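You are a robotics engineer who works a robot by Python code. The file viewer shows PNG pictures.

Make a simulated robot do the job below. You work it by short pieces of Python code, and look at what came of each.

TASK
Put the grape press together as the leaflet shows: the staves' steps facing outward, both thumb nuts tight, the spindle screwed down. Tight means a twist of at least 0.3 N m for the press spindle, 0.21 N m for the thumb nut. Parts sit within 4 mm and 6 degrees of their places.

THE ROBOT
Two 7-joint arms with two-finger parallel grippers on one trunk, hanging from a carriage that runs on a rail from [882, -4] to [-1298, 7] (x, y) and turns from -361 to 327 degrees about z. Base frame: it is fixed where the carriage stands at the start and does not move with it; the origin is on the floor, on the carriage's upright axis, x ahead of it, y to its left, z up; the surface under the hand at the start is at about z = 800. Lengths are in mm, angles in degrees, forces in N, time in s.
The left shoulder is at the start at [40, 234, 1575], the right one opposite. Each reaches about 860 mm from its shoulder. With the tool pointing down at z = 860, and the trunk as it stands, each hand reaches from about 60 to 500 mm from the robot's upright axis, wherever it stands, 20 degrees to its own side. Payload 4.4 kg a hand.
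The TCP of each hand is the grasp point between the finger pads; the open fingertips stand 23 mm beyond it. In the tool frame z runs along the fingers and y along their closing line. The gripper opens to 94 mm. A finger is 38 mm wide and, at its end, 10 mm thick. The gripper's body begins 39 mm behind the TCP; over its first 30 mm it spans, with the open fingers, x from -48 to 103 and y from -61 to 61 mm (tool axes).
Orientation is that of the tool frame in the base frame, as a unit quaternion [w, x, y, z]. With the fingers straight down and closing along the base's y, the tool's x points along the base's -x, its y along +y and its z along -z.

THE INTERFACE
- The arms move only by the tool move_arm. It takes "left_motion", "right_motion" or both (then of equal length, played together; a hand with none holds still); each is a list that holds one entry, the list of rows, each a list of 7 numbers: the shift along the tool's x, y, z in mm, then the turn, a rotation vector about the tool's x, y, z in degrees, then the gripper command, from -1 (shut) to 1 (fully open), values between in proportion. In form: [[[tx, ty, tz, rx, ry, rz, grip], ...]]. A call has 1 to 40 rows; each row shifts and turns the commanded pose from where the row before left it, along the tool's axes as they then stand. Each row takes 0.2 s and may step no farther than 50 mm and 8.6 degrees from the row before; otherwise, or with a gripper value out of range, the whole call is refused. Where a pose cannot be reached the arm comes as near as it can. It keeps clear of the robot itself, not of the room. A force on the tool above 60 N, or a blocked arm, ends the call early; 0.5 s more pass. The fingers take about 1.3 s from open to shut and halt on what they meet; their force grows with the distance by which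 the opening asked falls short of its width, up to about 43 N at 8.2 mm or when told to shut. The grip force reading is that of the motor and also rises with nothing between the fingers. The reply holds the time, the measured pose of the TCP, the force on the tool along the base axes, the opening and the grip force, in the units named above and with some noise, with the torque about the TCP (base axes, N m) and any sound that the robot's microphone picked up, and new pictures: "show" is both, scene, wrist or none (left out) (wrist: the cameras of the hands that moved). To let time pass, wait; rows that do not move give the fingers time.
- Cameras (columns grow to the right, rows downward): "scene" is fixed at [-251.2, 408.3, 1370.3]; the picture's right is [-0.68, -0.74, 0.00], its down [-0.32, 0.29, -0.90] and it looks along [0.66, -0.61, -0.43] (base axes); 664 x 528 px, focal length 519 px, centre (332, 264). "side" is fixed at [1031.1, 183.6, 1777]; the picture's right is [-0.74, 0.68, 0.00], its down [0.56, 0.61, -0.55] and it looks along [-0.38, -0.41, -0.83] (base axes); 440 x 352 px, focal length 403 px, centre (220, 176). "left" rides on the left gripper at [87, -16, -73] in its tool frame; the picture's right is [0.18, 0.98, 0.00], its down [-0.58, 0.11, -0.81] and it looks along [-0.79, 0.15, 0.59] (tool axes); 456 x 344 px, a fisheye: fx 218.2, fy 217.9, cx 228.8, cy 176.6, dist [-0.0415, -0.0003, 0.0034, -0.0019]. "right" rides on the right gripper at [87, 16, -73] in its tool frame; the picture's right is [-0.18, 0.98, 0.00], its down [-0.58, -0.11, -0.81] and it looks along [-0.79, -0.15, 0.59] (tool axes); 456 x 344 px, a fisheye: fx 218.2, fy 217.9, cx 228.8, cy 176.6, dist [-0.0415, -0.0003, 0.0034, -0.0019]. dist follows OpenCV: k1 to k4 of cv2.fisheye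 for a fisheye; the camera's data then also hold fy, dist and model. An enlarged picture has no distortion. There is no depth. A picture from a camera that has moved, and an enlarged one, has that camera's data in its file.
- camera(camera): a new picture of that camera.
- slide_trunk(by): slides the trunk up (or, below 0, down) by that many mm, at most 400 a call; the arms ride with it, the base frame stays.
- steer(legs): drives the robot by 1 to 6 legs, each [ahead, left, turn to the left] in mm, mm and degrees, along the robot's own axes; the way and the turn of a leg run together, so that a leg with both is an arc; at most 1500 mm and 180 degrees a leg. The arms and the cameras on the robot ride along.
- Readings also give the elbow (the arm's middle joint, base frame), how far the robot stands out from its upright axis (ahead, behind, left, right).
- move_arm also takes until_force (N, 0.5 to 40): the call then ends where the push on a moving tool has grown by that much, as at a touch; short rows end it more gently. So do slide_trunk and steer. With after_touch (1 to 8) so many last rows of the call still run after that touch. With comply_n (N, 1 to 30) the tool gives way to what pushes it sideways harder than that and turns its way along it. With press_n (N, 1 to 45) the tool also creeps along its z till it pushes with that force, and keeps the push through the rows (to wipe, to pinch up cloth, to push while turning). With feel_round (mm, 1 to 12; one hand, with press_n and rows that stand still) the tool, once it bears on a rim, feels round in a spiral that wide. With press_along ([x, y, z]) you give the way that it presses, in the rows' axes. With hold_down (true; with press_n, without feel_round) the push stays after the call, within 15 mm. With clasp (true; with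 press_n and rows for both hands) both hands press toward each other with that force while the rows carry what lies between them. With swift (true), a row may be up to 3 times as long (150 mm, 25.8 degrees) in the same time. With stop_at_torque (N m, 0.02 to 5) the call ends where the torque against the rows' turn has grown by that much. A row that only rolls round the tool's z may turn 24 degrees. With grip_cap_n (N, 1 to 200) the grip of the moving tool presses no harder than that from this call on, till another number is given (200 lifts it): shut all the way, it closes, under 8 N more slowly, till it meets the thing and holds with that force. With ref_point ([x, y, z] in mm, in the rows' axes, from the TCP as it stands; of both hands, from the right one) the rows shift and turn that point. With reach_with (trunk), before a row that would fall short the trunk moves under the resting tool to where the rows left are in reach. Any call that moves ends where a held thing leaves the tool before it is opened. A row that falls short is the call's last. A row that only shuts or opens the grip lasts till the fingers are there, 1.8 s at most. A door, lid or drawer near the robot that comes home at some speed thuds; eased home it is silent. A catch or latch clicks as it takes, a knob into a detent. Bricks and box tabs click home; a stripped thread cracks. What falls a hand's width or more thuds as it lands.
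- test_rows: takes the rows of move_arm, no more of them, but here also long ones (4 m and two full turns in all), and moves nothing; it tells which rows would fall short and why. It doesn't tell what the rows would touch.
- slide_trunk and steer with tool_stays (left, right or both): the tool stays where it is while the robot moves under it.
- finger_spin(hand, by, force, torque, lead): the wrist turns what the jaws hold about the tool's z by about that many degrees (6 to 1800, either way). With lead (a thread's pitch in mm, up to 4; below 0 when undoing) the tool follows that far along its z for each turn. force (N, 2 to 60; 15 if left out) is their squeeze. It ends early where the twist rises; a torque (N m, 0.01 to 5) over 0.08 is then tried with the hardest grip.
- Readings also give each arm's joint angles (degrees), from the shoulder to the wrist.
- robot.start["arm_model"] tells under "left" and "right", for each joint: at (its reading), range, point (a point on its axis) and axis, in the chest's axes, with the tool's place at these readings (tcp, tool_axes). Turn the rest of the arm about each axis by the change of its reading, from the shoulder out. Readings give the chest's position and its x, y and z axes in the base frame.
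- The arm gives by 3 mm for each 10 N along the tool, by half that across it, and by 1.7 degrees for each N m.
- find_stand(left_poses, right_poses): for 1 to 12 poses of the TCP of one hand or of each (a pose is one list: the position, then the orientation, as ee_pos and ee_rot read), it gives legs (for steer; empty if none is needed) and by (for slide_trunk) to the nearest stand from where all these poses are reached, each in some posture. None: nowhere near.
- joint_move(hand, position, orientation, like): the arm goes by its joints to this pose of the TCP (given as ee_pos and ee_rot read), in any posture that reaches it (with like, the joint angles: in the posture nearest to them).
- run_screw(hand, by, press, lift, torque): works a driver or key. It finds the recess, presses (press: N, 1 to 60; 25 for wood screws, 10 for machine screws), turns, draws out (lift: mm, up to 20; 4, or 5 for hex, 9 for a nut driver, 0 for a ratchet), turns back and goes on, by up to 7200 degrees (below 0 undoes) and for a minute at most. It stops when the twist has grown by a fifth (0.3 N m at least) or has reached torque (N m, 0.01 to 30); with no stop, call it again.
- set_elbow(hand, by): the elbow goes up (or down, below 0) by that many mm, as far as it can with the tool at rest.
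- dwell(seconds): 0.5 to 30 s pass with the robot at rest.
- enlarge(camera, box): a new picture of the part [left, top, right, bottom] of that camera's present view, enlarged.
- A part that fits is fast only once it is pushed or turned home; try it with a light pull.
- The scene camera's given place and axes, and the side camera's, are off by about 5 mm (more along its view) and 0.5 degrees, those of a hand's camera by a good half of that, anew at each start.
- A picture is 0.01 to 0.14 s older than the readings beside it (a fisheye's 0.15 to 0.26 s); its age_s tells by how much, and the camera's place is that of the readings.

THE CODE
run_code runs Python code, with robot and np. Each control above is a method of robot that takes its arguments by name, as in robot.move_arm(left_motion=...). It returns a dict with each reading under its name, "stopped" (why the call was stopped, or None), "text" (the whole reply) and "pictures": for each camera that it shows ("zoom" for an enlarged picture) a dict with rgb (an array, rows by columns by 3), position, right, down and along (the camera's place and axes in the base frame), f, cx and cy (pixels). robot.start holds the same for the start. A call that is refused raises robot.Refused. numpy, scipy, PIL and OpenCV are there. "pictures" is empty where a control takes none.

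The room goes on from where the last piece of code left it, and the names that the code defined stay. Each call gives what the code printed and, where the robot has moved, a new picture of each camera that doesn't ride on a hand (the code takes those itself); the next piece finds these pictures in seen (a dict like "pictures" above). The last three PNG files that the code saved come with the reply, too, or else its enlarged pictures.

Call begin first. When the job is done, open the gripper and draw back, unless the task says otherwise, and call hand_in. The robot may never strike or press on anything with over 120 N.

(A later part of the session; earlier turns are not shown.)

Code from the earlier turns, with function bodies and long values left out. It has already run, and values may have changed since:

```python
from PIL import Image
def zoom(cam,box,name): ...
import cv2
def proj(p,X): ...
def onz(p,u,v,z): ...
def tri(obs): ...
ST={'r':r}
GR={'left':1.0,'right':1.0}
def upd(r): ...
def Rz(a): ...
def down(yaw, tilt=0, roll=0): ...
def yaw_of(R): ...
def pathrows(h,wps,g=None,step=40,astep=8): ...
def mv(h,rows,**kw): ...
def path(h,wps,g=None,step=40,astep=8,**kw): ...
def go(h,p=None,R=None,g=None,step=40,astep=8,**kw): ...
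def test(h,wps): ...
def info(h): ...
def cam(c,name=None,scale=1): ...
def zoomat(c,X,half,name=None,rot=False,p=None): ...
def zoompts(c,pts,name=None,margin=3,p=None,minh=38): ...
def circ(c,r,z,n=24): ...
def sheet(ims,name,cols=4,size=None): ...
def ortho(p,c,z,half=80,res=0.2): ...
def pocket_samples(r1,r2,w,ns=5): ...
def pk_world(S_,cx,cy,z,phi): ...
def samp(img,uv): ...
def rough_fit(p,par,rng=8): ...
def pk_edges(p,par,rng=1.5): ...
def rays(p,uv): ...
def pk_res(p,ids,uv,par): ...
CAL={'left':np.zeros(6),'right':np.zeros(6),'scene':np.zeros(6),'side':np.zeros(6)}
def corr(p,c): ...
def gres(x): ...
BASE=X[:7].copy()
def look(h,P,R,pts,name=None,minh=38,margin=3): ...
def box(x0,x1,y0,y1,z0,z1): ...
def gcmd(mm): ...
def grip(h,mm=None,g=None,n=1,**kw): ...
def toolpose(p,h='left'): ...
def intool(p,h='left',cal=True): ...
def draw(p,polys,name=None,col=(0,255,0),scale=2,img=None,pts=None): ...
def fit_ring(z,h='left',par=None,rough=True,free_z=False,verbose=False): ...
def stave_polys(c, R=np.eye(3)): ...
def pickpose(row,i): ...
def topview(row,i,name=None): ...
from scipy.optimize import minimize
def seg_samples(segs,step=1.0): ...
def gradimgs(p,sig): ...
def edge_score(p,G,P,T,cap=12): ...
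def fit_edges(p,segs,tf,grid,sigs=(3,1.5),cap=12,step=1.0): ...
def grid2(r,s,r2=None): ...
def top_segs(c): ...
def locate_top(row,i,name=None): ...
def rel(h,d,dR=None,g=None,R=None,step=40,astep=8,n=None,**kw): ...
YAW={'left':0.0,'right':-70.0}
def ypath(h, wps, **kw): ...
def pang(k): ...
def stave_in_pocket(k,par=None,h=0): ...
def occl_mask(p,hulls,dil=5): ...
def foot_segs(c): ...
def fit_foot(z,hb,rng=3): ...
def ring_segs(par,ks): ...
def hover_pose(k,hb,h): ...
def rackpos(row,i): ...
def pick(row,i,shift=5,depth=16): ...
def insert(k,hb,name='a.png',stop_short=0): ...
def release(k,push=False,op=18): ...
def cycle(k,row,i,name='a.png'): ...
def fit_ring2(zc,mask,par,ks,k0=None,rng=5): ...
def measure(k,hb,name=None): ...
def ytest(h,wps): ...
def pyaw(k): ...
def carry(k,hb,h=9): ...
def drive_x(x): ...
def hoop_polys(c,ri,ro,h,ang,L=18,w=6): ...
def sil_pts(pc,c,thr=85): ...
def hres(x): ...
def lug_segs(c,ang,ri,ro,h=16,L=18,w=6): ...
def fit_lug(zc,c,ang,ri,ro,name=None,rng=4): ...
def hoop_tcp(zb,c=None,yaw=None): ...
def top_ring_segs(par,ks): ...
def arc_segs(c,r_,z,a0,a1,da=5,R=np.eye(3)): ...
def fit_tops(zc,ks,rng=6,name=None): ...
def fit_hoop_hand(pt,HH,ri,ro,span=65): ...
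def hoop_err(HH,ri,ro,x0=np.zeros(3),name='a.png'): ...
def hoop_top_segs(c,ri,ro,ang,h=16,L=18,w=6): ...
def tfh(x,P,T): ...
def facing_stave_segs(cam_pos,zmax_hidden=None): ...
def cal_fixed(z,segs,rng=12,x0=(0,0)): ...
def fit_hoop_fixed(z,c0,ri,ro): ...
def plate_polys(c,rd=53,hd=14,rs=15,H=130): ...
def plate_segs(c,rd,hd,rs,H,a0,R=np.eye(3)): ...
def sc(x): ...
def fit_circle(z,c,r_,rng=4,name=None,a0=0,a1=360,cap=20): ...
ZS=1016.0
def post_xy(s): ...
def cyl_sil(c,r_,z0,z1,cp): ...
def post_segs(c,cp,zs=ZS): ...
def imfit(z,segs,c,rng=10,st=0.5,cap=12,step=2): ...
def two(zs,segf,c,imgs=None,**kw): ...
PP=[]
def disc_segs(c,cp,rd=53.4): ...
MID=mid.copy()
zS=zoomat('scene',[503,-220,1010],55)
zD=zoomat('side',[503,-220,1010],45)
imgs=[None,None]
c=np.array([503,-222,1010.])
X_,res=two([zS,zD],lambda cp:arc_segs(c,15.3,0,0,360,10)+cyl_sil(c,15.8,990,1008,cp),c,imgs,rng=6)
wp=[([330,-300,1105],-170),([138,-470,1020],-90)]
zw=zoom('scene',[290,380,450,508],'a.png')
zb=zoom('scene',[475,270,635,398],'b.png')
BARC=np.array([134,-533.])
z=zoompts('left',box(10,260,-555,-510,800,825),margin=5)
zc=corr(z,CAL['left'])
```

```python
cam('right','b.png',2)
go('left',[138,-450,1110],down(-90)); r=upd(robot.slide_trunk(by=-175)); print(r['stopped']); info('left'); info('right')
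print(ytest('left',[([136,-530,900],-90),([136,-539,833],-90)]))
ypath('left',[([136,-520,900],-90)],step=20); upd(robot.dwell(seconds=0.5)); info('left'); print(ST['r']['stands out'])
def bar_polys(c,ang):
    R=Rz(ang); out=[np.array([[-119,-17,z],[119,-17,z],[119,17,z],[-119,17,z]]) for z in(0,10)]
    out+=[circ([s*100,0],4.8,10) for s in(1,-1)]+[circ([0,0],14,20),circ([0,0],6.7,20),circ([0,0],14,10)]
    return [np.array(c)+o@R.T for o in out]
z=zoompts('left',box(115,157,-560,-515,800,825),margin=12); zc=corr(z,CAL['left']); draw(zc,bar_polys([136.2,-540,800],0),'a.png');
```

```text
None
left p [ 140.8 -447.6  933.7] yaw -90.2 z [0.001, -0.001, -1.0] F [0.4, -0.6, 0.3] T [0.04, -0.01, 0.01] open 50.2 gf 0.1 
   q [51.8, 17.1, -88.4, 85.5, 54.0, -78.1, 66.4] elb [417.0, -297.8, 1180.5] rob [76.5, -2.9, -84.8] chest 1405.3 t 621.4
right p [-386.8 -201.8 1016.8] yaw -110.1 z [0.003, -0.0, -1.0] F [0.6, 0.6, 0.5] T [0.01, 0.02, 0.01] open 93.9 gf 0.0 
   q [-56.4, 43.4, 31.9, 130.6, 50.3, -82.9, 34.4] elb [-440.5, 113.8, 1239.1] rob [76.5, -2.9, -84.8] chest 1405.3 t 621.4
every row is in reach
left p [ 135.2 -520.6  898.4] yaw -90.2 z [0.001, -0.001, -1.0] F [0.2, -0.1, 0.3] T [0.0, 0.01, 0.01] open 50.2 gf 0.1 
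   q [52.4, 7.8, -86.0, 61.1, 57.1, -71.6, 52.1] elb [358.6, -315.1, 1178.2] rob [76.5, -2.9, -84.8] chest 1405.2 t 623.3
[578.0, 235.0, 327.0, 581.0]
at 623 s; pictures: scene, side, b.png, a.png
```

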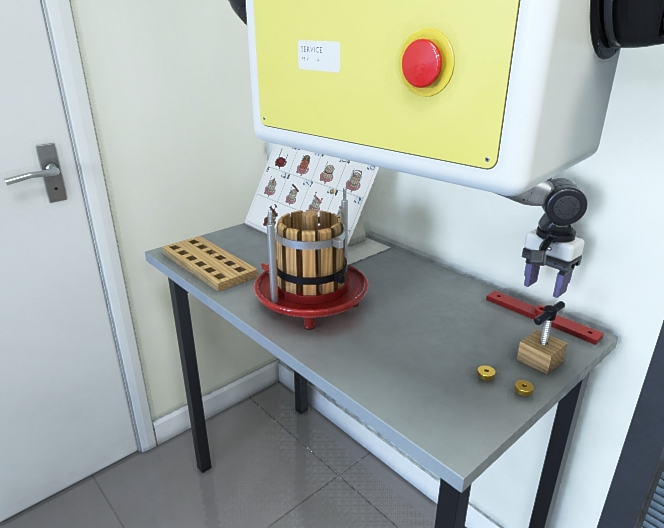

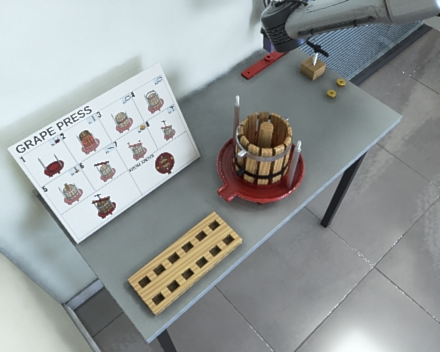

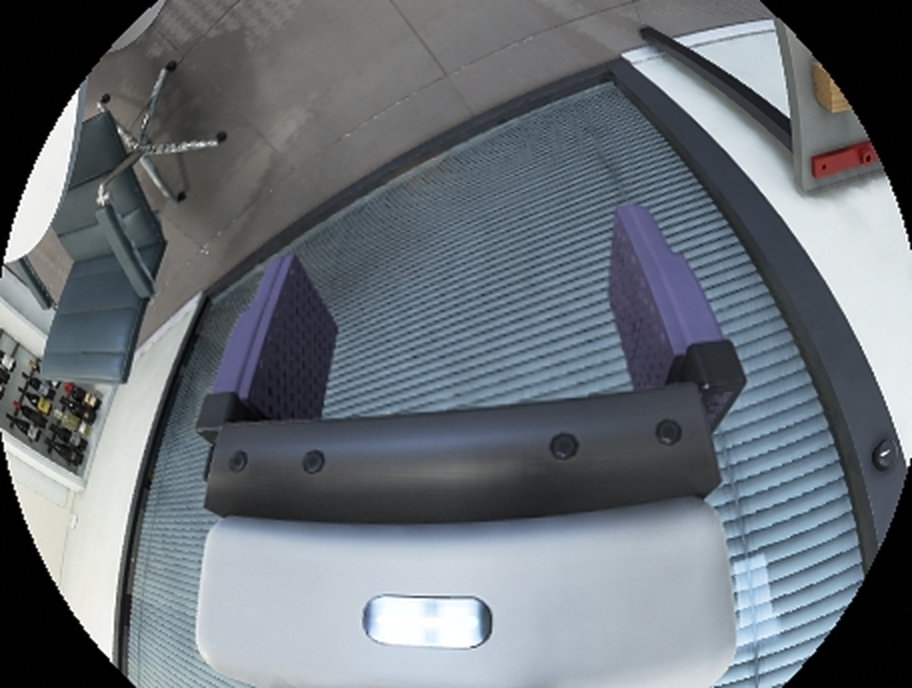

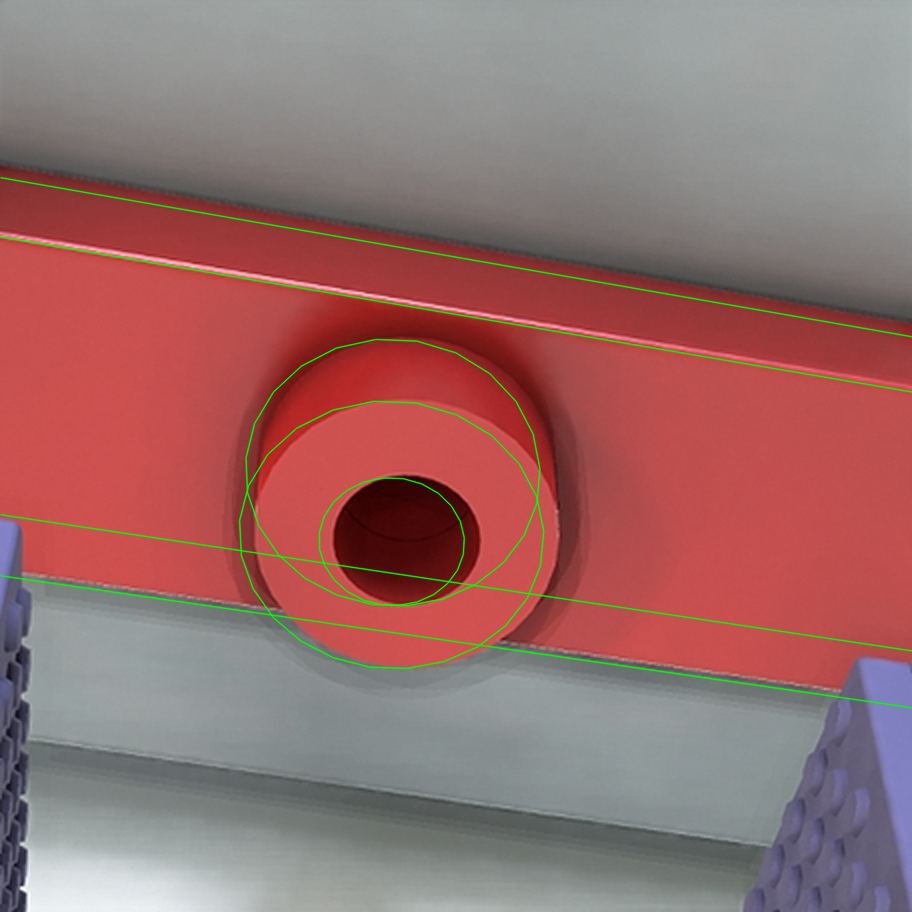

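```python
def boss_segs(c,ang=0,hb_=21):
    R=Rz(ang); c=np.array(c,float)
    return arc_segs(c,14,hb_,0,360,10)+arc_segs(c,6.7,hb_,0,360,15)+[(c+R@np.array(a,float),c+R@np.array(b,float)) for s in(1,-1) for a,b in [((s*18,17,11),(s*35,17,11)),((s*18,-17,11),(s*35,-17,11)),((0,17,0),(s*35,17,0))]]
def fit_boss(z,c,name=None):
    zc=corr(z,CAL['left']); c=np.array(c,float)
    x,s=fit_edges(zc,boss_segs(c),lambda x,P,T:((P-c)@Rz(x[2]).T+c+[x[0],x[1],0],T),[(a,b,0) for a,b in grid2(4,0.5)],cap=15)
    c2=c+[x[0],x[1],0]; draw(zc,[np.array(s_) for s_ in boss_segs(c2,x[2])],name); print('boss',c2,x[2],s); return c2,x[2]
cb,ab=fit_boss(z,[137.5,-539,800]); Pc,Rc=toolpose(z)
GR['left']=gcmd(42)
rel('left',cb+[0,0,34+16]-Pc,down(-90+ab)@Rc.T,step=8,until_force=4); upd(robot.dwell(seconds=0.5)); info('left'); print(ST['r']['stands out'])
z=zoompts('left',box(115,157,-560,-515,800,825),margin=8); Pc,Rc=toolpose(z); cb,ab=fit_boss(z,cb,'a.png'); print(Rc.T@(cb-Pc))
d=cb-Pc; rel('left',[d[0],d[1],-4]); r=mv('left',[[0,0,2,0,0,0,GR['left']]]*10,until_force=4); info('left')
zoomat('scene',[137,-540,850],50,'b.png');
```

```text
boss [ 137.48 -538.88  800.  ] 0.12537884775448677 14.214737488743111
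left p [ 138.1 -538.4  850.3] yaw -89.7 z [-0.0, 0.003, -1.0] F [-0.6, 0.3, 0.0] T [0.0, 0.0, 0.0] open 42.2 gf 0.1 
   q [50.0, 1.0, -84.9, 43.3, 57.8, -64.7, 43.0] elb [312.4, -309.1, 1169.2] rob [76.5, -2.9, -84.8] chest 1405.2 t 626.3
[596.0, 235.0, 294.0, 581.0]
boss [ 137.02 -539.09  800.  ] 0.14865006866571337 12.672988430348592
[-0.83  0.28 51.1 ]
STOPPED: stopped in row 8 (left hand): the force on the tool changed by as much as was asked; the commanded pose now lies on the row's line, as far along as the tool got
left p [ 139.  -537.9  835.1] yaw -89.7 z [-0.0, 0.003, -1.0] F [-0.2, -0.8, 0.7] T [-0.01, 0.01, 0.04] open 42.2 gf 0.1 
   q [49.0, -1.7, -84.4, 37.0, 58.0, -62.2, 39.8] elb [295.6, -303.4, 1163.8] rob [76.5, -2.9, -84.8] chest 1405.2 t 629.1
at 629 s; pictures: scene, side, a.png, b.png
```

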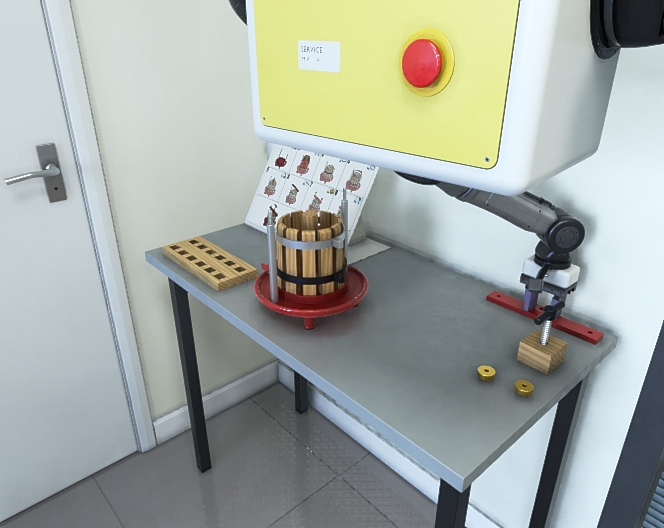

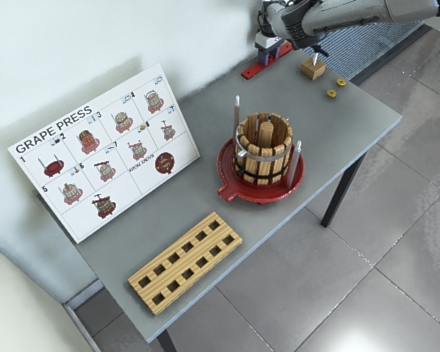

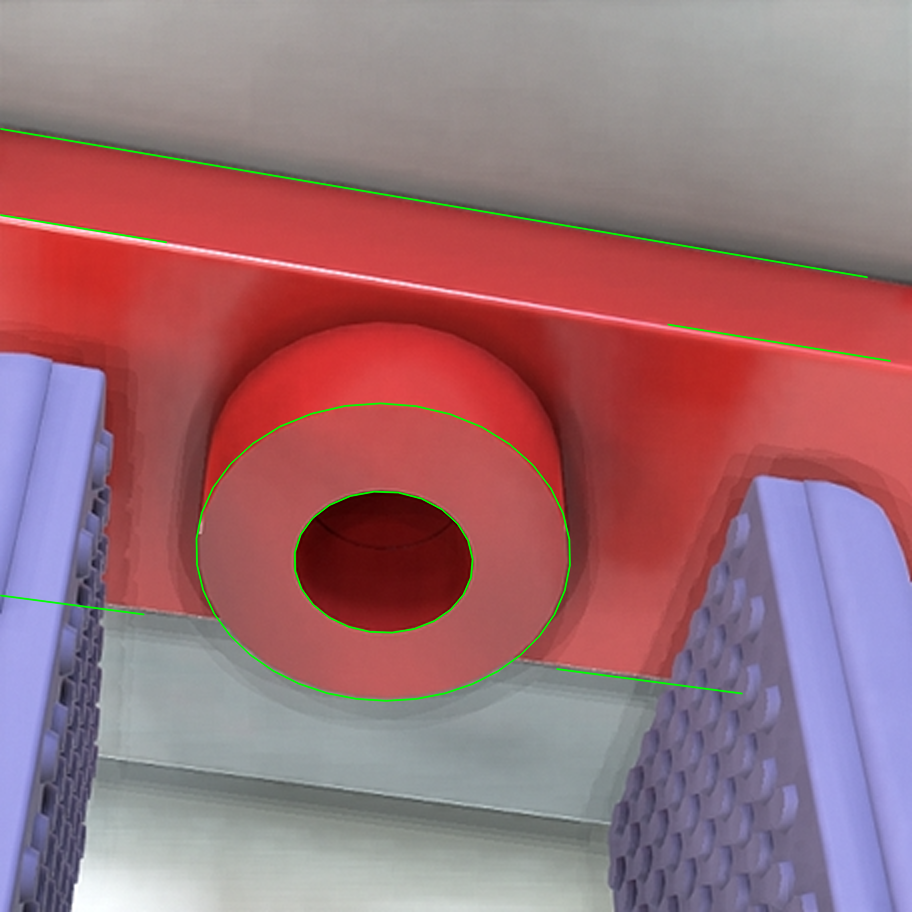

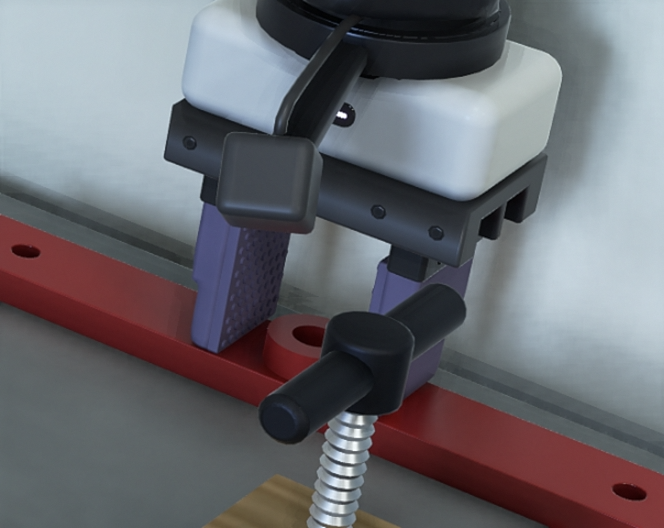

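```python
r=upd(robot.dwell(seconds=1)); F0=np.array(r['left_mean force'])
grip('left',g=-1); upd(robot.dwell(seconds=0.5)); info('left')
p1=cam('left')
rel('left',[0,3,16],step=4); r=upd(robot.dwell(seconds=2)); info('left'); print(np.array(r['left_mean force'])-F0)
p2=cam('left'); sheet([cv2.resize(p1['rgb'],None,fx=2,fy=2),cv2.resize(p2['rgb'],None,fx=2,fy=2)],'a.png',2)
zoomat('scene',[137,-540,850],75,'b.png');
```

```text
left p [ 138.5 -538.   835.3] yaw -89.7 z [-0.0, 0.003, -1.0] F [-1.1, -0.6, 0.2] T [0.08, 0.02, 0.01] open 27.7 gf 43.4 
   q [49.0, -1.7, -84.4, 37.0, 58.0, -62.2, 39.8] elb [296.2, -303.9, 1163.8] rob [76.5, -2.9, -84.8] chest 1405.2 t 631.5
left p [ 138.7 -535.3  849.8] yaw -89.7 z [-0.0, 0.003, -1.0] F [-0.1, -0.3, -6.5] T [-0.04, -0.01, -0.02] open 27.7 gf 43.2 
   q [49.6, 1.3, -84.4, 44.2, 57.0, -65.0, 43.4] elb [316.8, -304.1, 1165.9] rob [76.5, -2.9, -84.8] chest 1405.2 t 635.0
[-0.3   0.17 -6.93]
at 635 s; pictures: scene, side, a.png, b.png
```

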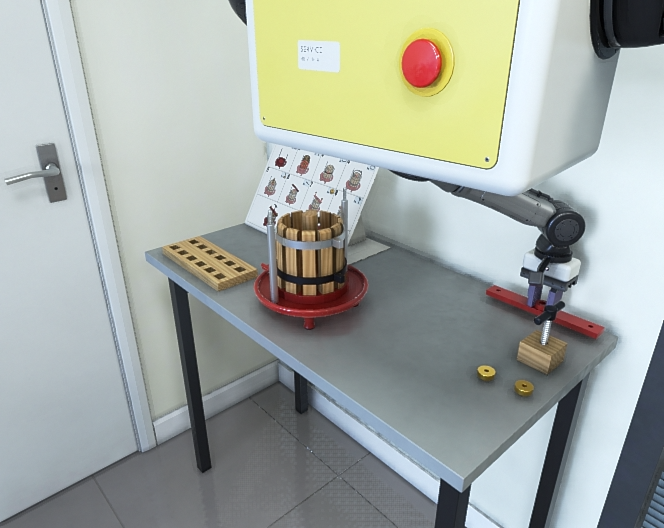

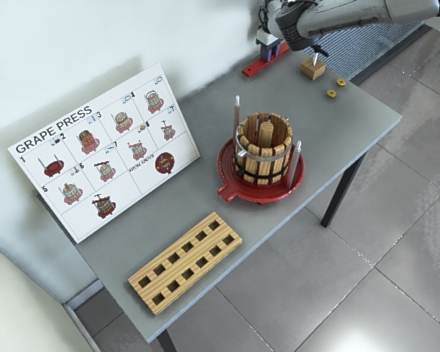

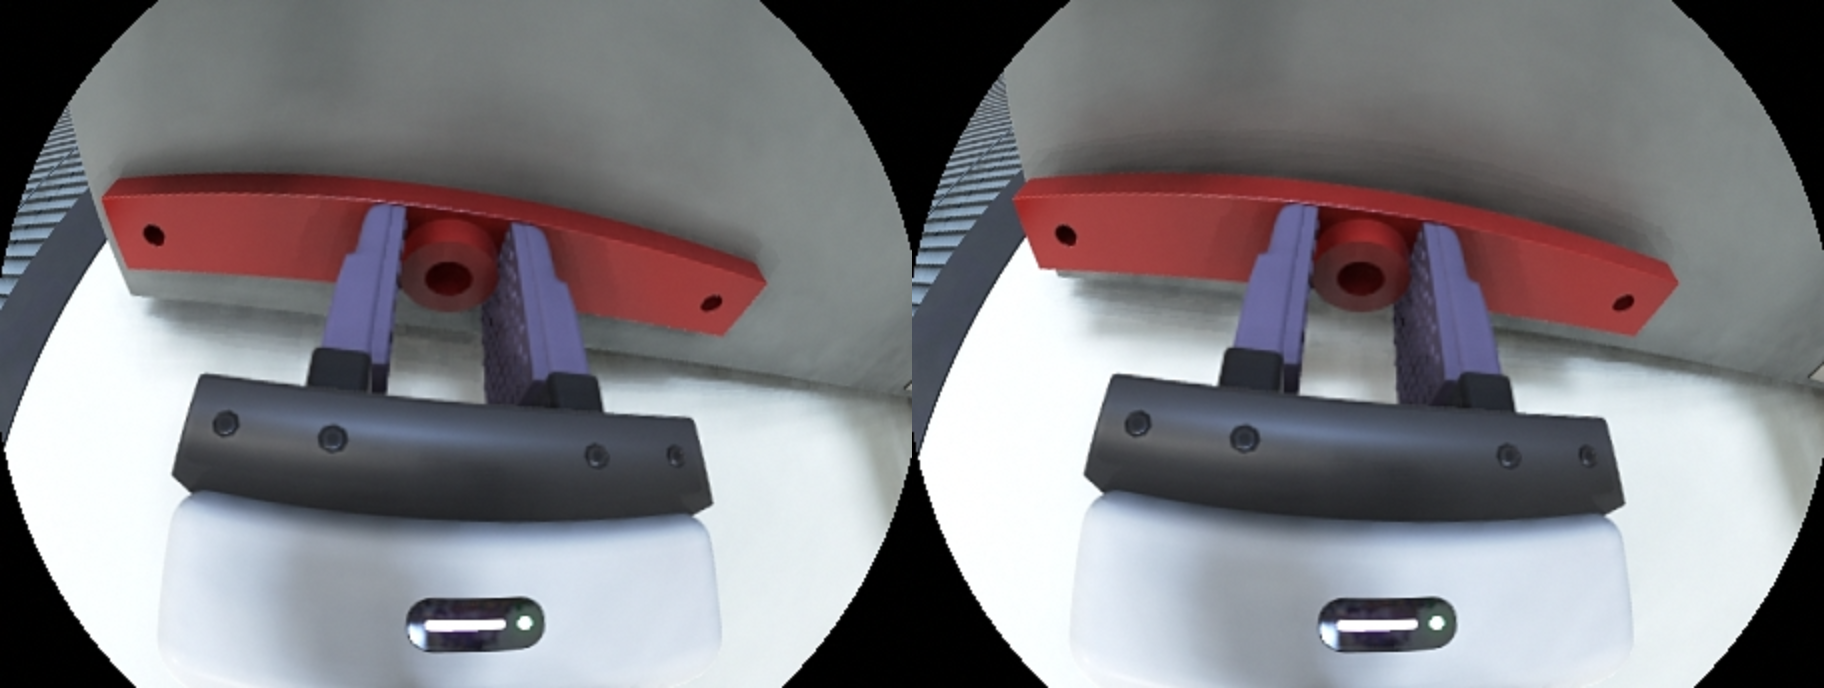

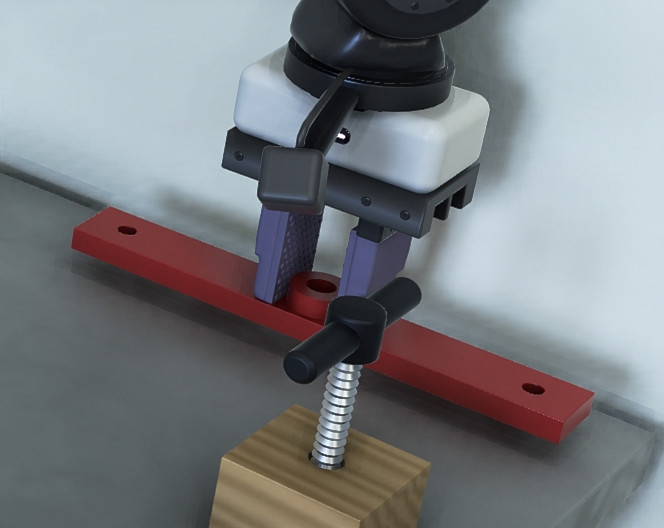

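```python
YAW['left']=-89.7
ypath('left',[([150,-520,865],None),([240,-490,880],None),([250,-350,920],None)],step=10)
r=upd(robot.slide_trunk(by=175)); print(r['stopped']); info('left')
YB=BASE[3]-180+0.3
ypath('left',[([300,-270,1105],YB),([501,-220,1105],YB)],step=10,astep=4); upd(robot.dwell(seconds=0.5))
go('left',[501,-220,1090],down(YB),step=5); upd(robot.dwell(seconds=1)); info('left')
p=cam('left','c.png',2); Pc,Rc=toolpose(p)
zS=zoomat('scene',[503,-220,1040],60,'a.png'); zD=zoomat('side',[503,-220,1040],55,'b.png');
```

```text
None
left p [ 250.  -348.1 1095.2] yaw -89.7 z [-0.0, 0.003, -1.0] F [-0.2, -0.1, -6.3] T [-0.02, 0.02, 0.01] open 27.7 gf 43.1 
   q [43.5, 37.5, -88.0, 107.5, 46.2, -77.0, 69.7] elb [537.4, -215.6, 1350.6] rob [76.5, -2.9, -84.8] chest 1578.1 t 643.7
left p [ 502.4 -220.2 1088.3] yaw -178.2 z [0.0, -0.002, -1.0] F [0.3, 0.0, -7.7] T [-0.02, 0.04, 0.0] open 27.7 gf 43.2 
   q [57.1, 73.9, -117.8, 115.2, 44.8, -44.8, -30.1] elb [672.6, -86.9, 1496.3] rob [76.5, -2.9, -84.8] chest 1581.2 t 656.1
at 656 s; pictures: scene, side, c.png, a.png, b.png
```

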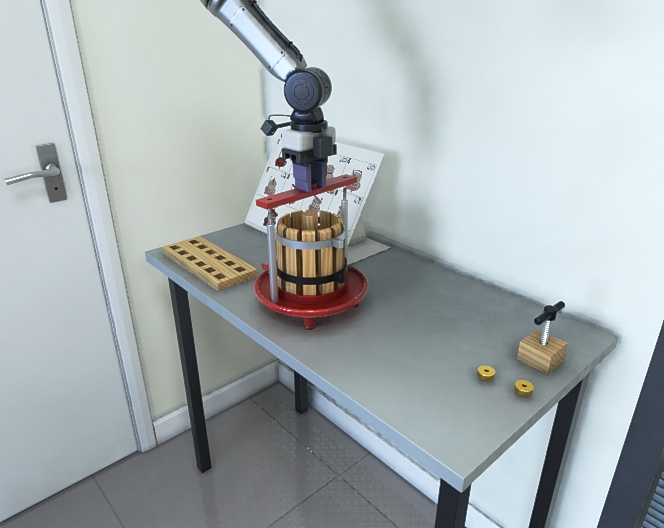

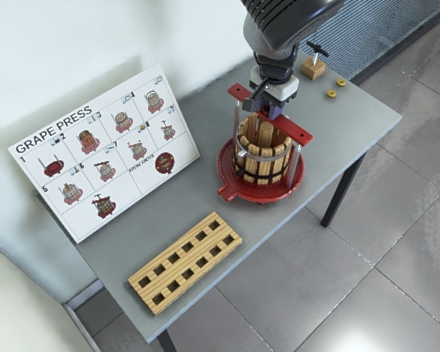

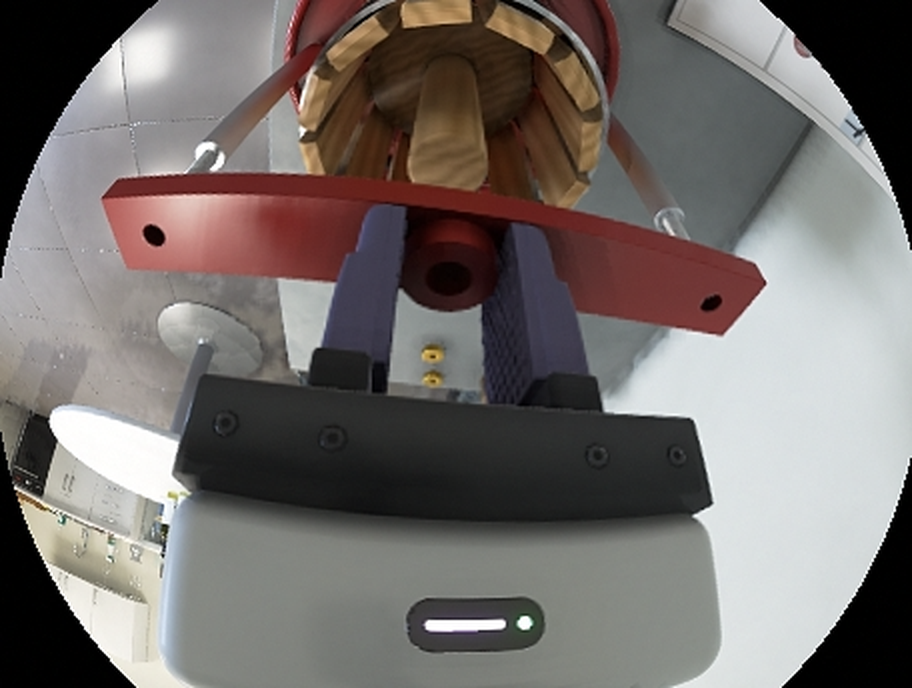

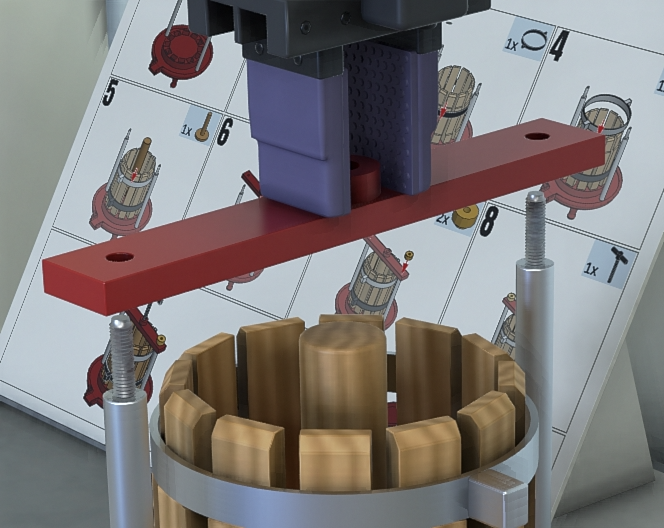

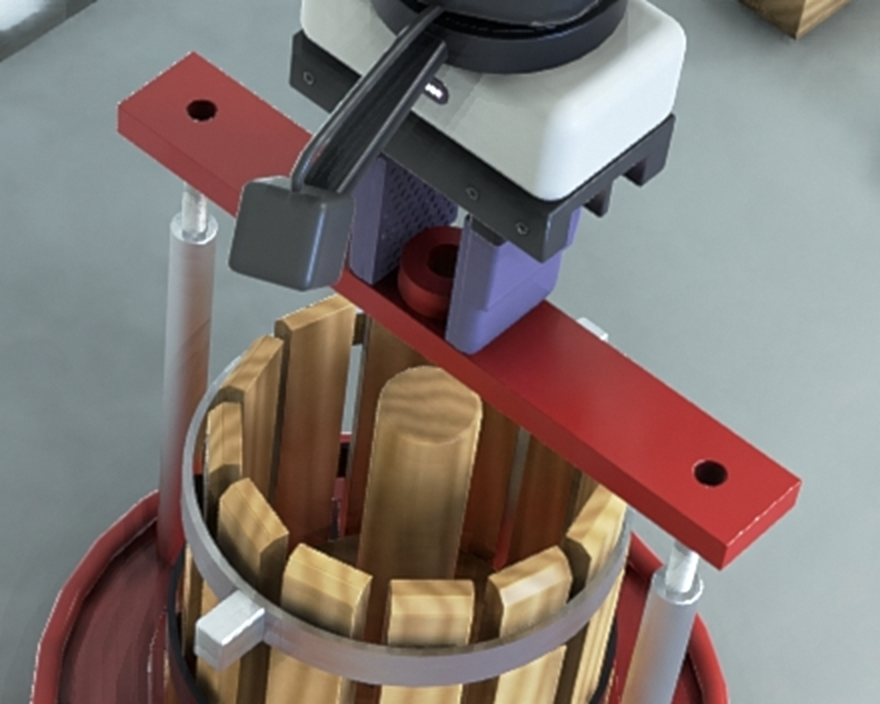

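```python
def post_segs(c,cp,zs=ZS):
    v=np.array(cp[:2])-c[:2]; a0=np.degrees(np.arctan2(v[1],v[0]))
    return cyl_sil(c,7,zs-15,zs,cp)+arc_segs([c[0],c[1],zs],7,0,a0-140,a0+140,20)+cyl_sil(c,3.8,zs+3,zs+12,cp)
POST={}; imgsall=[]
def pairzoom(c): return [zoomat('scene',c,50),zoomat('side',c,36)]
def crop(z,img,c,hw=150):
    u,v=proj(z,c)[0]*2; u=int(u);v=int(v); im=np.pad(img,((hw*2,hw*2),(hw,hw),(0,0))); return im[v+hw*2-int(hw*1.5):v+hw*2+int(hw*1.5),u:u+2*hw]
def bar_err(zb,first=False):
    out=[]; ims=[]
    for s in(1,-1):
        c=np.r_[PP[0 if s==1 else 1][:2],ZS]; zs=pairzoom(c+[0,0,25]); imgs=[None,None]
        if first: POST[s],res=two(zs,lambda cp:post_segs(c,cp),c,imgs,rng=4,st=0.3,step=1); print('post',POST[s],res)
        ch=np.r_[c[:2],zb+12]; X_,res=two(zs,lambda cp:arc_segs(ch,4.8,0,0,360,20),ch,imgs,rng=6,st=0.3,cap=30,step=0.5)
        print('hole',s,X_,res,'post-hole',POST[s]-X_); out.append(POST[s]-X_); ims+=[crop(z_,i_,c+[0,0,25]) for z_,i_ in zip(zs,imgs)]
    sheet(ims,'a.png',4)
    e=(out[0]+out[1])/2; dyaw=-np.degrees((out[0][0]-out[1][0])/200); print('e',e,'dyaw',dyaw); return e,dyaw
e,dyaw=bar_err(1053,True)
```

```text
post [ 499.46 -122.73 1016.1 ] [1.5, 1.5]
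hole 1 [ 497.2  -122.16 1065.88] [1.26, 1.26] post-hole [  2.25  -0.57 -49.77]
post [ 505.65 -322.8  1016.68] [0.28, 0.28]
hole -1 [ 504.56 -322.32 1067.05] [0.13, 0.13] post-hole [  1.09  -0.47 -50.37]
e [  1.67  -0.52 -50.07] dyaw -0.33406495901862426
at 656 s; pictures: a.png
```

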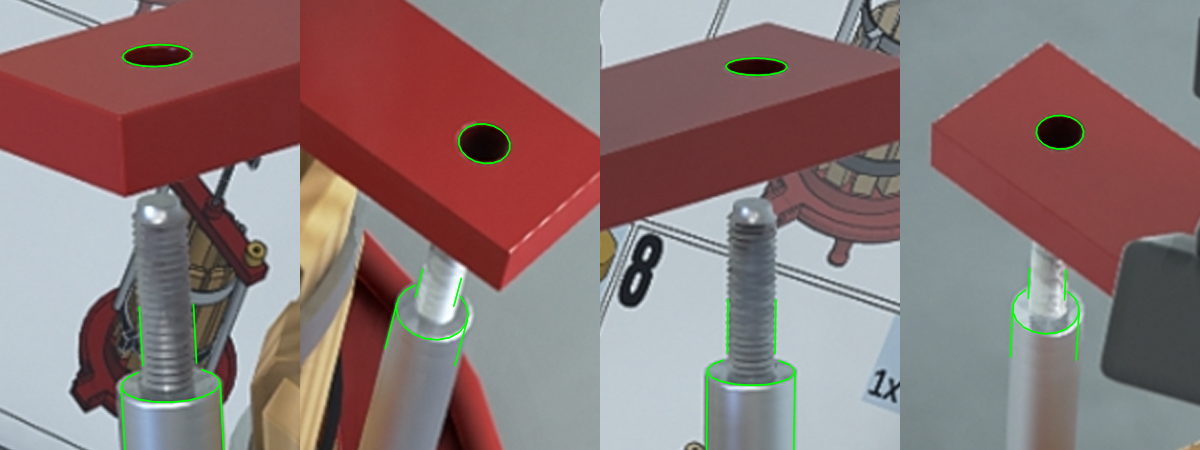

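```python
rel('left',[e[0],e[1],-5],Rz(dyaw)); upd(robot.dwell(seconds=1)); e,dyaw=bar_err(1049)
rel('left',[e[0],e[1],-2],Rz(dyaw*0.7)); r=mv('left',[[0,0,1.5,0,0,0,-1]]*8,until_force=4); info('left')
zoomat('scene',[503,-220,1040],60,'b.png');
```

```text
hole 1 [ 498.63 -123.3  1061.21] [1.25, 1.25] post-hole [  0.82   0.57 -45.11]
hole -1 [ 504.23 -323.5  1062.39] [0.14, 0.14] post-hole [  1.42   0.71 -45.71]
e [  1.12   0.64 -45.41] dyaw 0.17174228402205644
STOPPED: stopped in row 8 (left hand): the force on the tool changed by as much as was asked; the commanded pose now lies on the row's line, as far along as the tool got
left p [ 503.2 -220.5 1071.8] yaw -178.6 z [-0.004, -0.002, -1.0] F [-1.6, -0.3, -7.3] T [-0.05, 0.02, 0.05] open 27.7 gf 42.7 
   q [55.4, 72.2, -117.8, 112.3, 44.1, -42.7, -30.0] elb [669.7, -93.9, 1485.9] rob [76.6, -2.9, -84.8] chest 1581.2 t 660.4
at 660 s; pictures: scene, side, a.png, b.png
```

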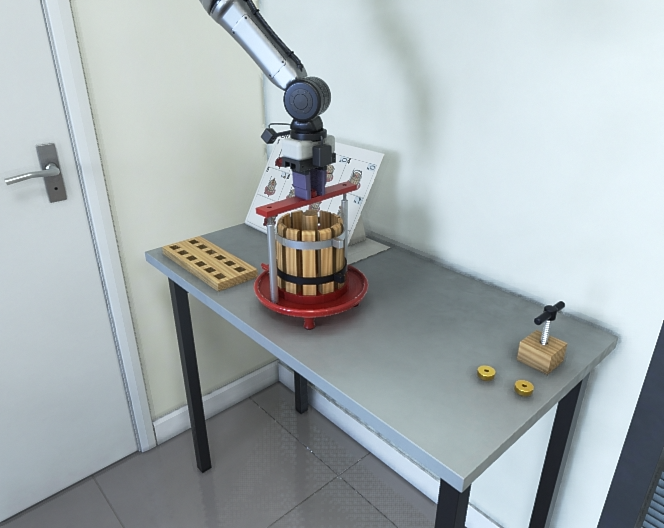

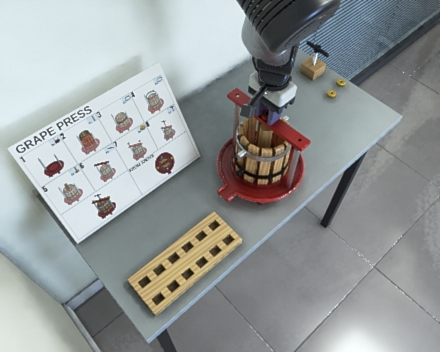

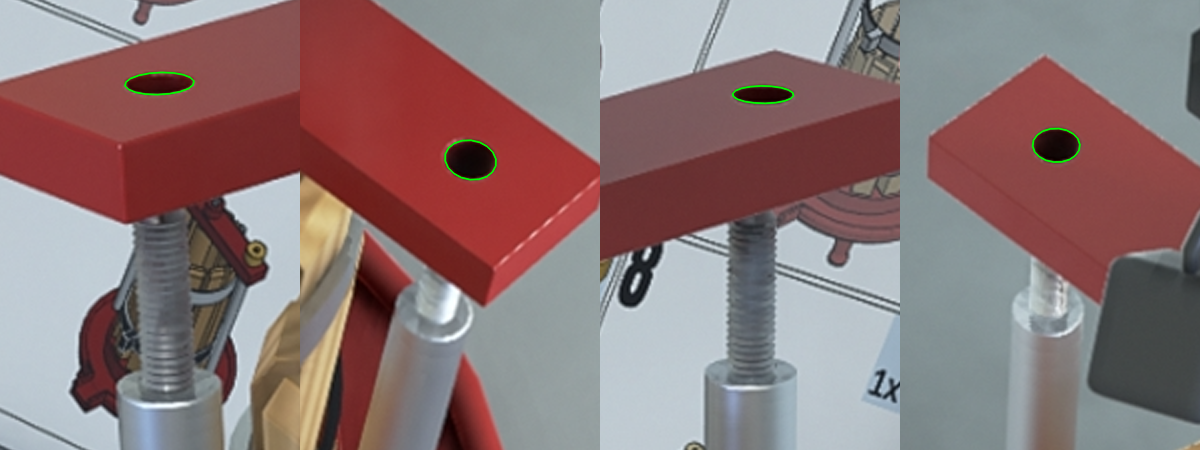

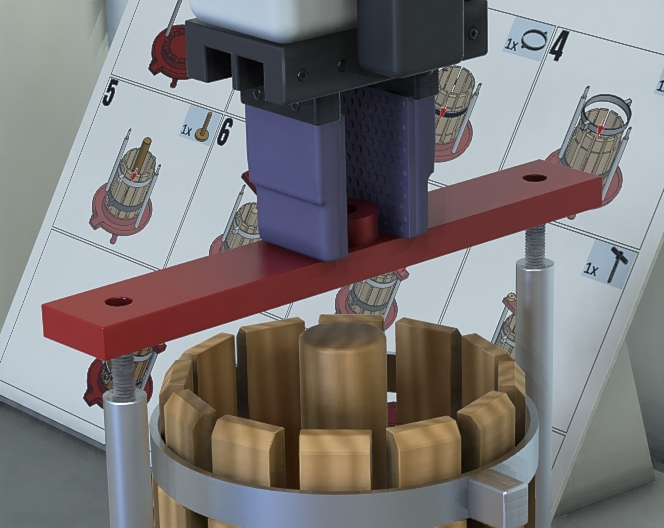

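```python
rel('left',[-0.8,0,-1.5]); r=mv('left',[[0,0,2,0,0,0,-1]]*12,until_force=9); upd(robot.dwell(seconds=1)); info('left'); print(ST['r']['left_mean force'])
zoomat('scene',[503,-220,1030],60,'b.png');
```

```text
left p [ 503.2 -219.5 1049.4] yaw -178.6 z [0.0, -0.002, -1.0] F [0.1, -2.3, 0.6] T [0.12, -0.04, 0.01] open 27.7 gf 42.9 
   q [52.9, 69.5, -117.7, 108.8, 42.7, -40.8, -28.5] elb [662.8, -105.5, 1474.4] rob [76.5, -2.9, -84.8] chest 1581.2 t 664.6
[-0.02, -1.16, -0.01]
at 665 s; pictures: scene, side, b.png
```

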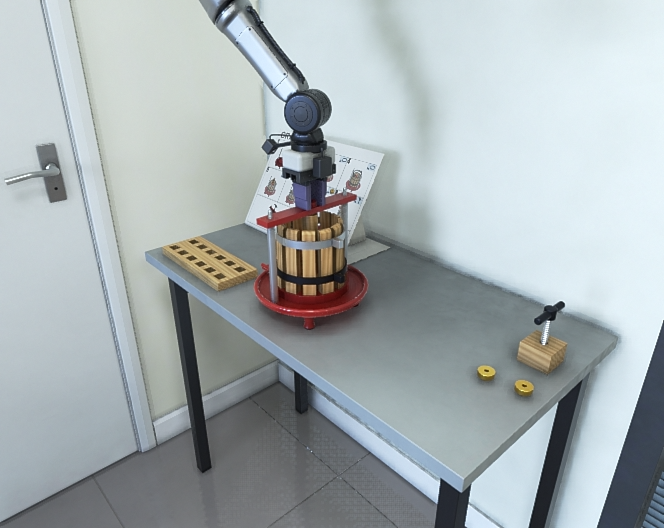

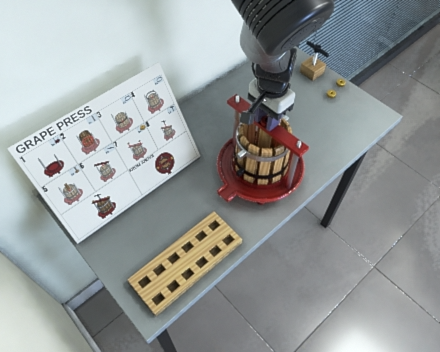

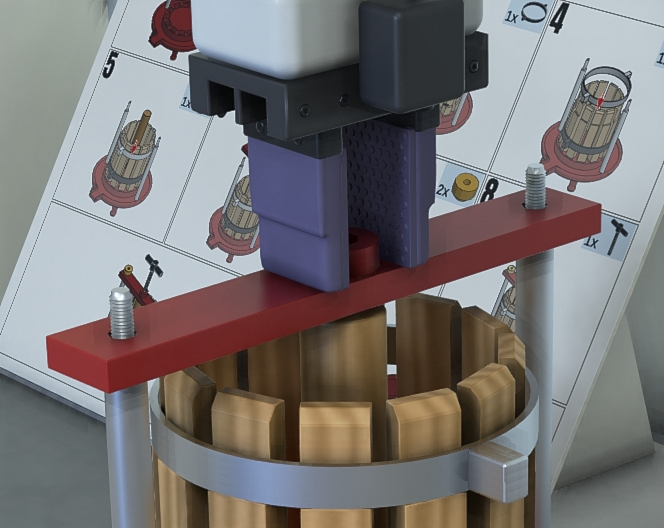

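```python
mv('left',[[0,0,1.5,0,0,0,-1]]+[[0,0,0,0,0,0,-1]]*3); info('left'); print(ST['r']['left_mean force'])
mv('left',[[0,0,-1.2,0,0,0,-1]]); grip('left',44); upd(robot.dwell(seconds=0.5)); rel('left',[0,0,50],step=12)
zoomat('scene',[503,-220,1020],60,'c.png')
N1=np.array([99,-276.]); N2=np.array([36,-287.])
wp=[([330,-250,1100],-180),([140,-276,1000],-180)]
print(ytest('left',wp+[([99,-276,900],None),([99,-276,823],None)]))
YAW['left']=-178.6; ypath('left',wp); r=upd(robot.slide_trunk(by=-90)); upd(robot.dwell(seconds=0.5)); info('left')
z=zoompts('left',circ(N1,22,810),'a.png',margin=5); VN=[corr(z,CAL['left'])]
zn=zoomat('scene',[70,-282,810],40,'b.png');
```

```text
left p [ 503.1 -219.5 1049.3] yaw -178.6 z [0.002, -0.002, -1.0] F [0.7, -1.0, 6.1] T [0.05, -0.06, -0.05] open 27.7 gf 42.8 
   q [52.8, 69.4, -117.6, 108.8, 42.5, -41.0, -28.2] elb [662.8, -105.5, 1474.4] rob [76.6, -2.9, -84.8] chest 1581.2 t 665.5
[0.79, -0.96, 5.66]
every row is in reach
left p [ 138.6 -275.6  909.6] yaw 179.8 z [0.004, -0.002, -1.0] F [-0.1, -0.1, 0.4] T [-0.03, 0.0, 0.0] open 43.8 gf 0.2 
   q [44.0, 19.2, -109.1, 94.9, 38.8, -67.1, -0.7] elb [424.1, -255.3, 1219.9] rob [76.5, -2.9, -84.8] chest 1489.1 t 673.9
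at 674 s; pictures: scene, side, c.png, a.png, b.png
```

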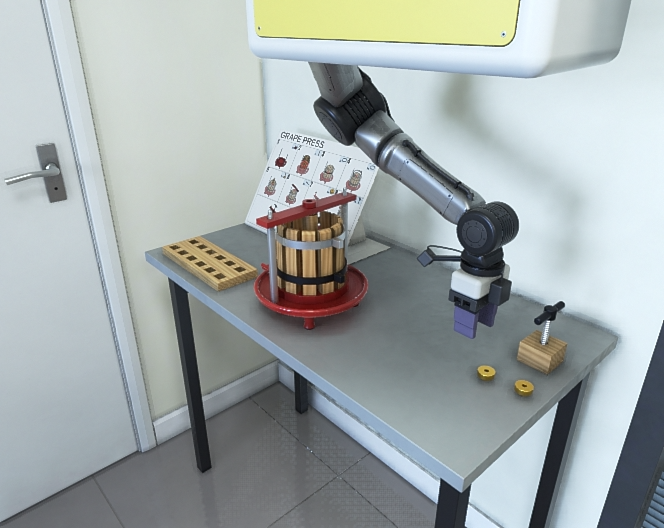

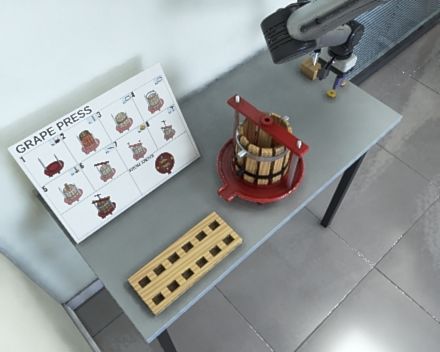

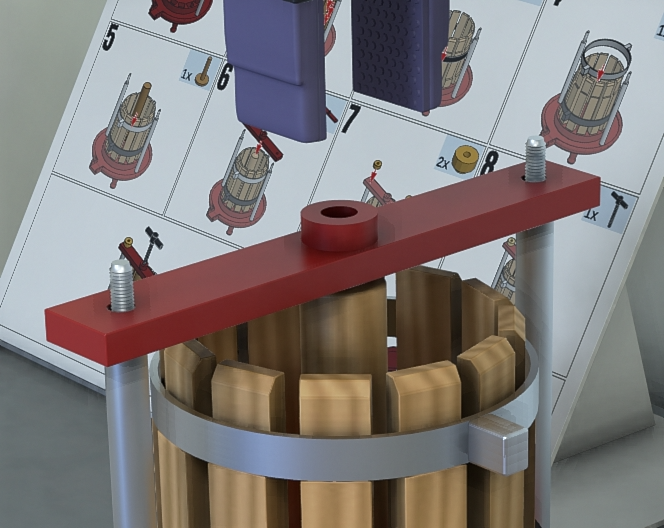

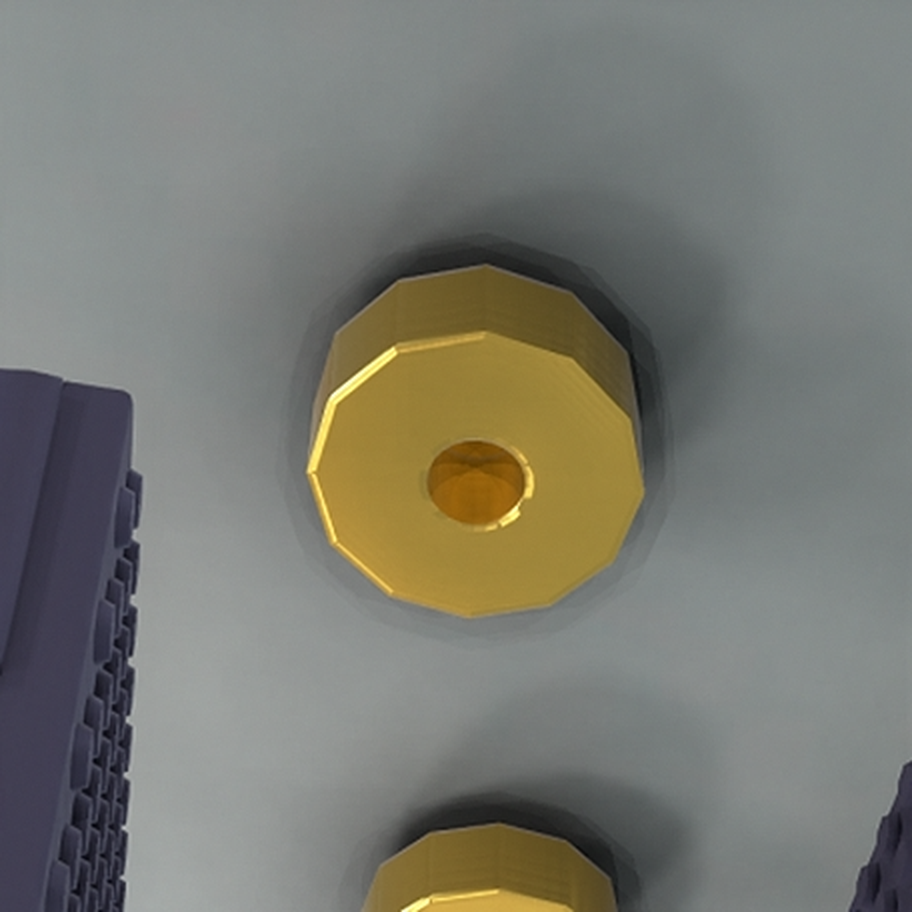

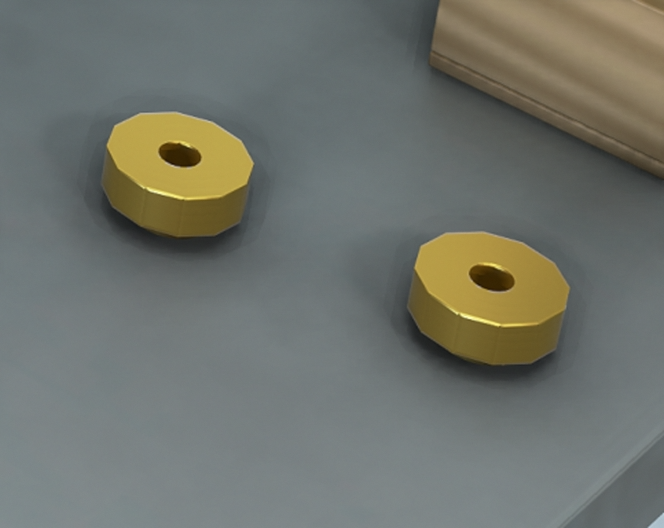

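```python
def nut_pts(c,r_,ang,z):
    a=np.radians(ang+30*np.arange(13)); return np.stack([c[0]+r_*np.cos(a),c[1]+r_*np.sin(a),np.full(13,float(z))],1)
def nut_segs(c,r_,ang,ztop,hd,cp,rh=4.4):
    t=nut_pts(c,r_,ang,ztop); b=nut_pts(c,r_,ang,ztop-hd); S_=[(t[i],t[i+1]) for i in range(12)]
    v=np.array(cp[:2])-c[:2]; v/=np.linalg.norm(v)
    for i in range(12):
        m=(b[i]+b[i+1])[:2]/2-c[:2]
        if m@v/np.linalg.norm(m)>0.4: S_.append((b[i],b[i+1]))
    return S_+arc_segs([c[0],c[1],ztop],rh,0,0,360,30)
def fit_nut(zc,c,ztop,r_=15,hd=11,rng=5,name=None,angs=range(0,30,3),free=False):
    c=np.array(c[:2],float); cp=zc['position']; G=[g.astype(np.float32) for g in gradimgs(zc,2.5)]
    best=None
    for ang in angs:
        P,T=seg_samples(nut_segs(c,r_,ang,ztop,hd,cp),1.5)
        for a,b in grid2(rng,0.5):
            s=edge_score(zc,G,P+[a,b,0],T,20)
            if best is None or s>best[0]: best=(s,a,b,ang)
    G=[g.astype(np.float32) for g in gradimgs(zc,1.2)]
    if free:
        f=lambda x:-edge_score(zc,G,*seg_samples(nut_segs(x[:2],x[3],x[2],ztop,x[4],cp),1),20); x0=[c[0]+best[1],c[1]+best[2],best[3],r_,hd]
    else:
        f=lambda x:-edge_score(zc,G,*seg_samples(nut_segs(x[:2],r_,x[2],ztop,hd,cp),1),20); x0=[c[0]+best[1],c[1]+best[2],best[3]]
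    x0=np.array(x0); st=np.diag([.3,.3,1.5,.2,.5][:len(x0)])
    o=minimize(f,x0,method='Nelder-Mead',options=dict(initial_simplex=np.vstack([x0,x0+st]),xatol=.01,fatol=1e-3)); x=o.x
    if free: r_,hd=x[3:]
    draw(zc,[np.array(s_) for s_ in nut_segs(x[:2],r_,x[2],ztop,hd,cp)],name); print('nut',x,-o.fun); return x
x1=fit_nut(VN[0],N1,816,name='a.png',free=True)
print(onz(VN[0],476/2,483/2,816))
ypath('left',[([105,-250,880],-130)]); upd(robot.dwell(seconds=0.5)); z=zoompts('left',circ(N1,22,810),margin=5); VN.append(corr(z,CAL['left']))
x2=fit_nut(VN[1],x1,816,name='b.png',free=True)
print(tri([(VN[0],*proj(VN[0],[x1[0],x1[1],816])[0]),(VN[1],*proj(VN[1],[x2[0],x2[1],816])[0])]))
```

```text
nut [ 102.74 -279.95    4.14   14.67   12.38] 15.265582812088605
[ 102.72 -279.95  816.  ]
nut [ 103.44 -279.54    4.89   14.67   13.51] 16.288955976288175
(array([ 103.15, -279.78,  816.05]), [0.34, 0.34])
at 676 s; pictures: scene, side, a.png, b.png
```

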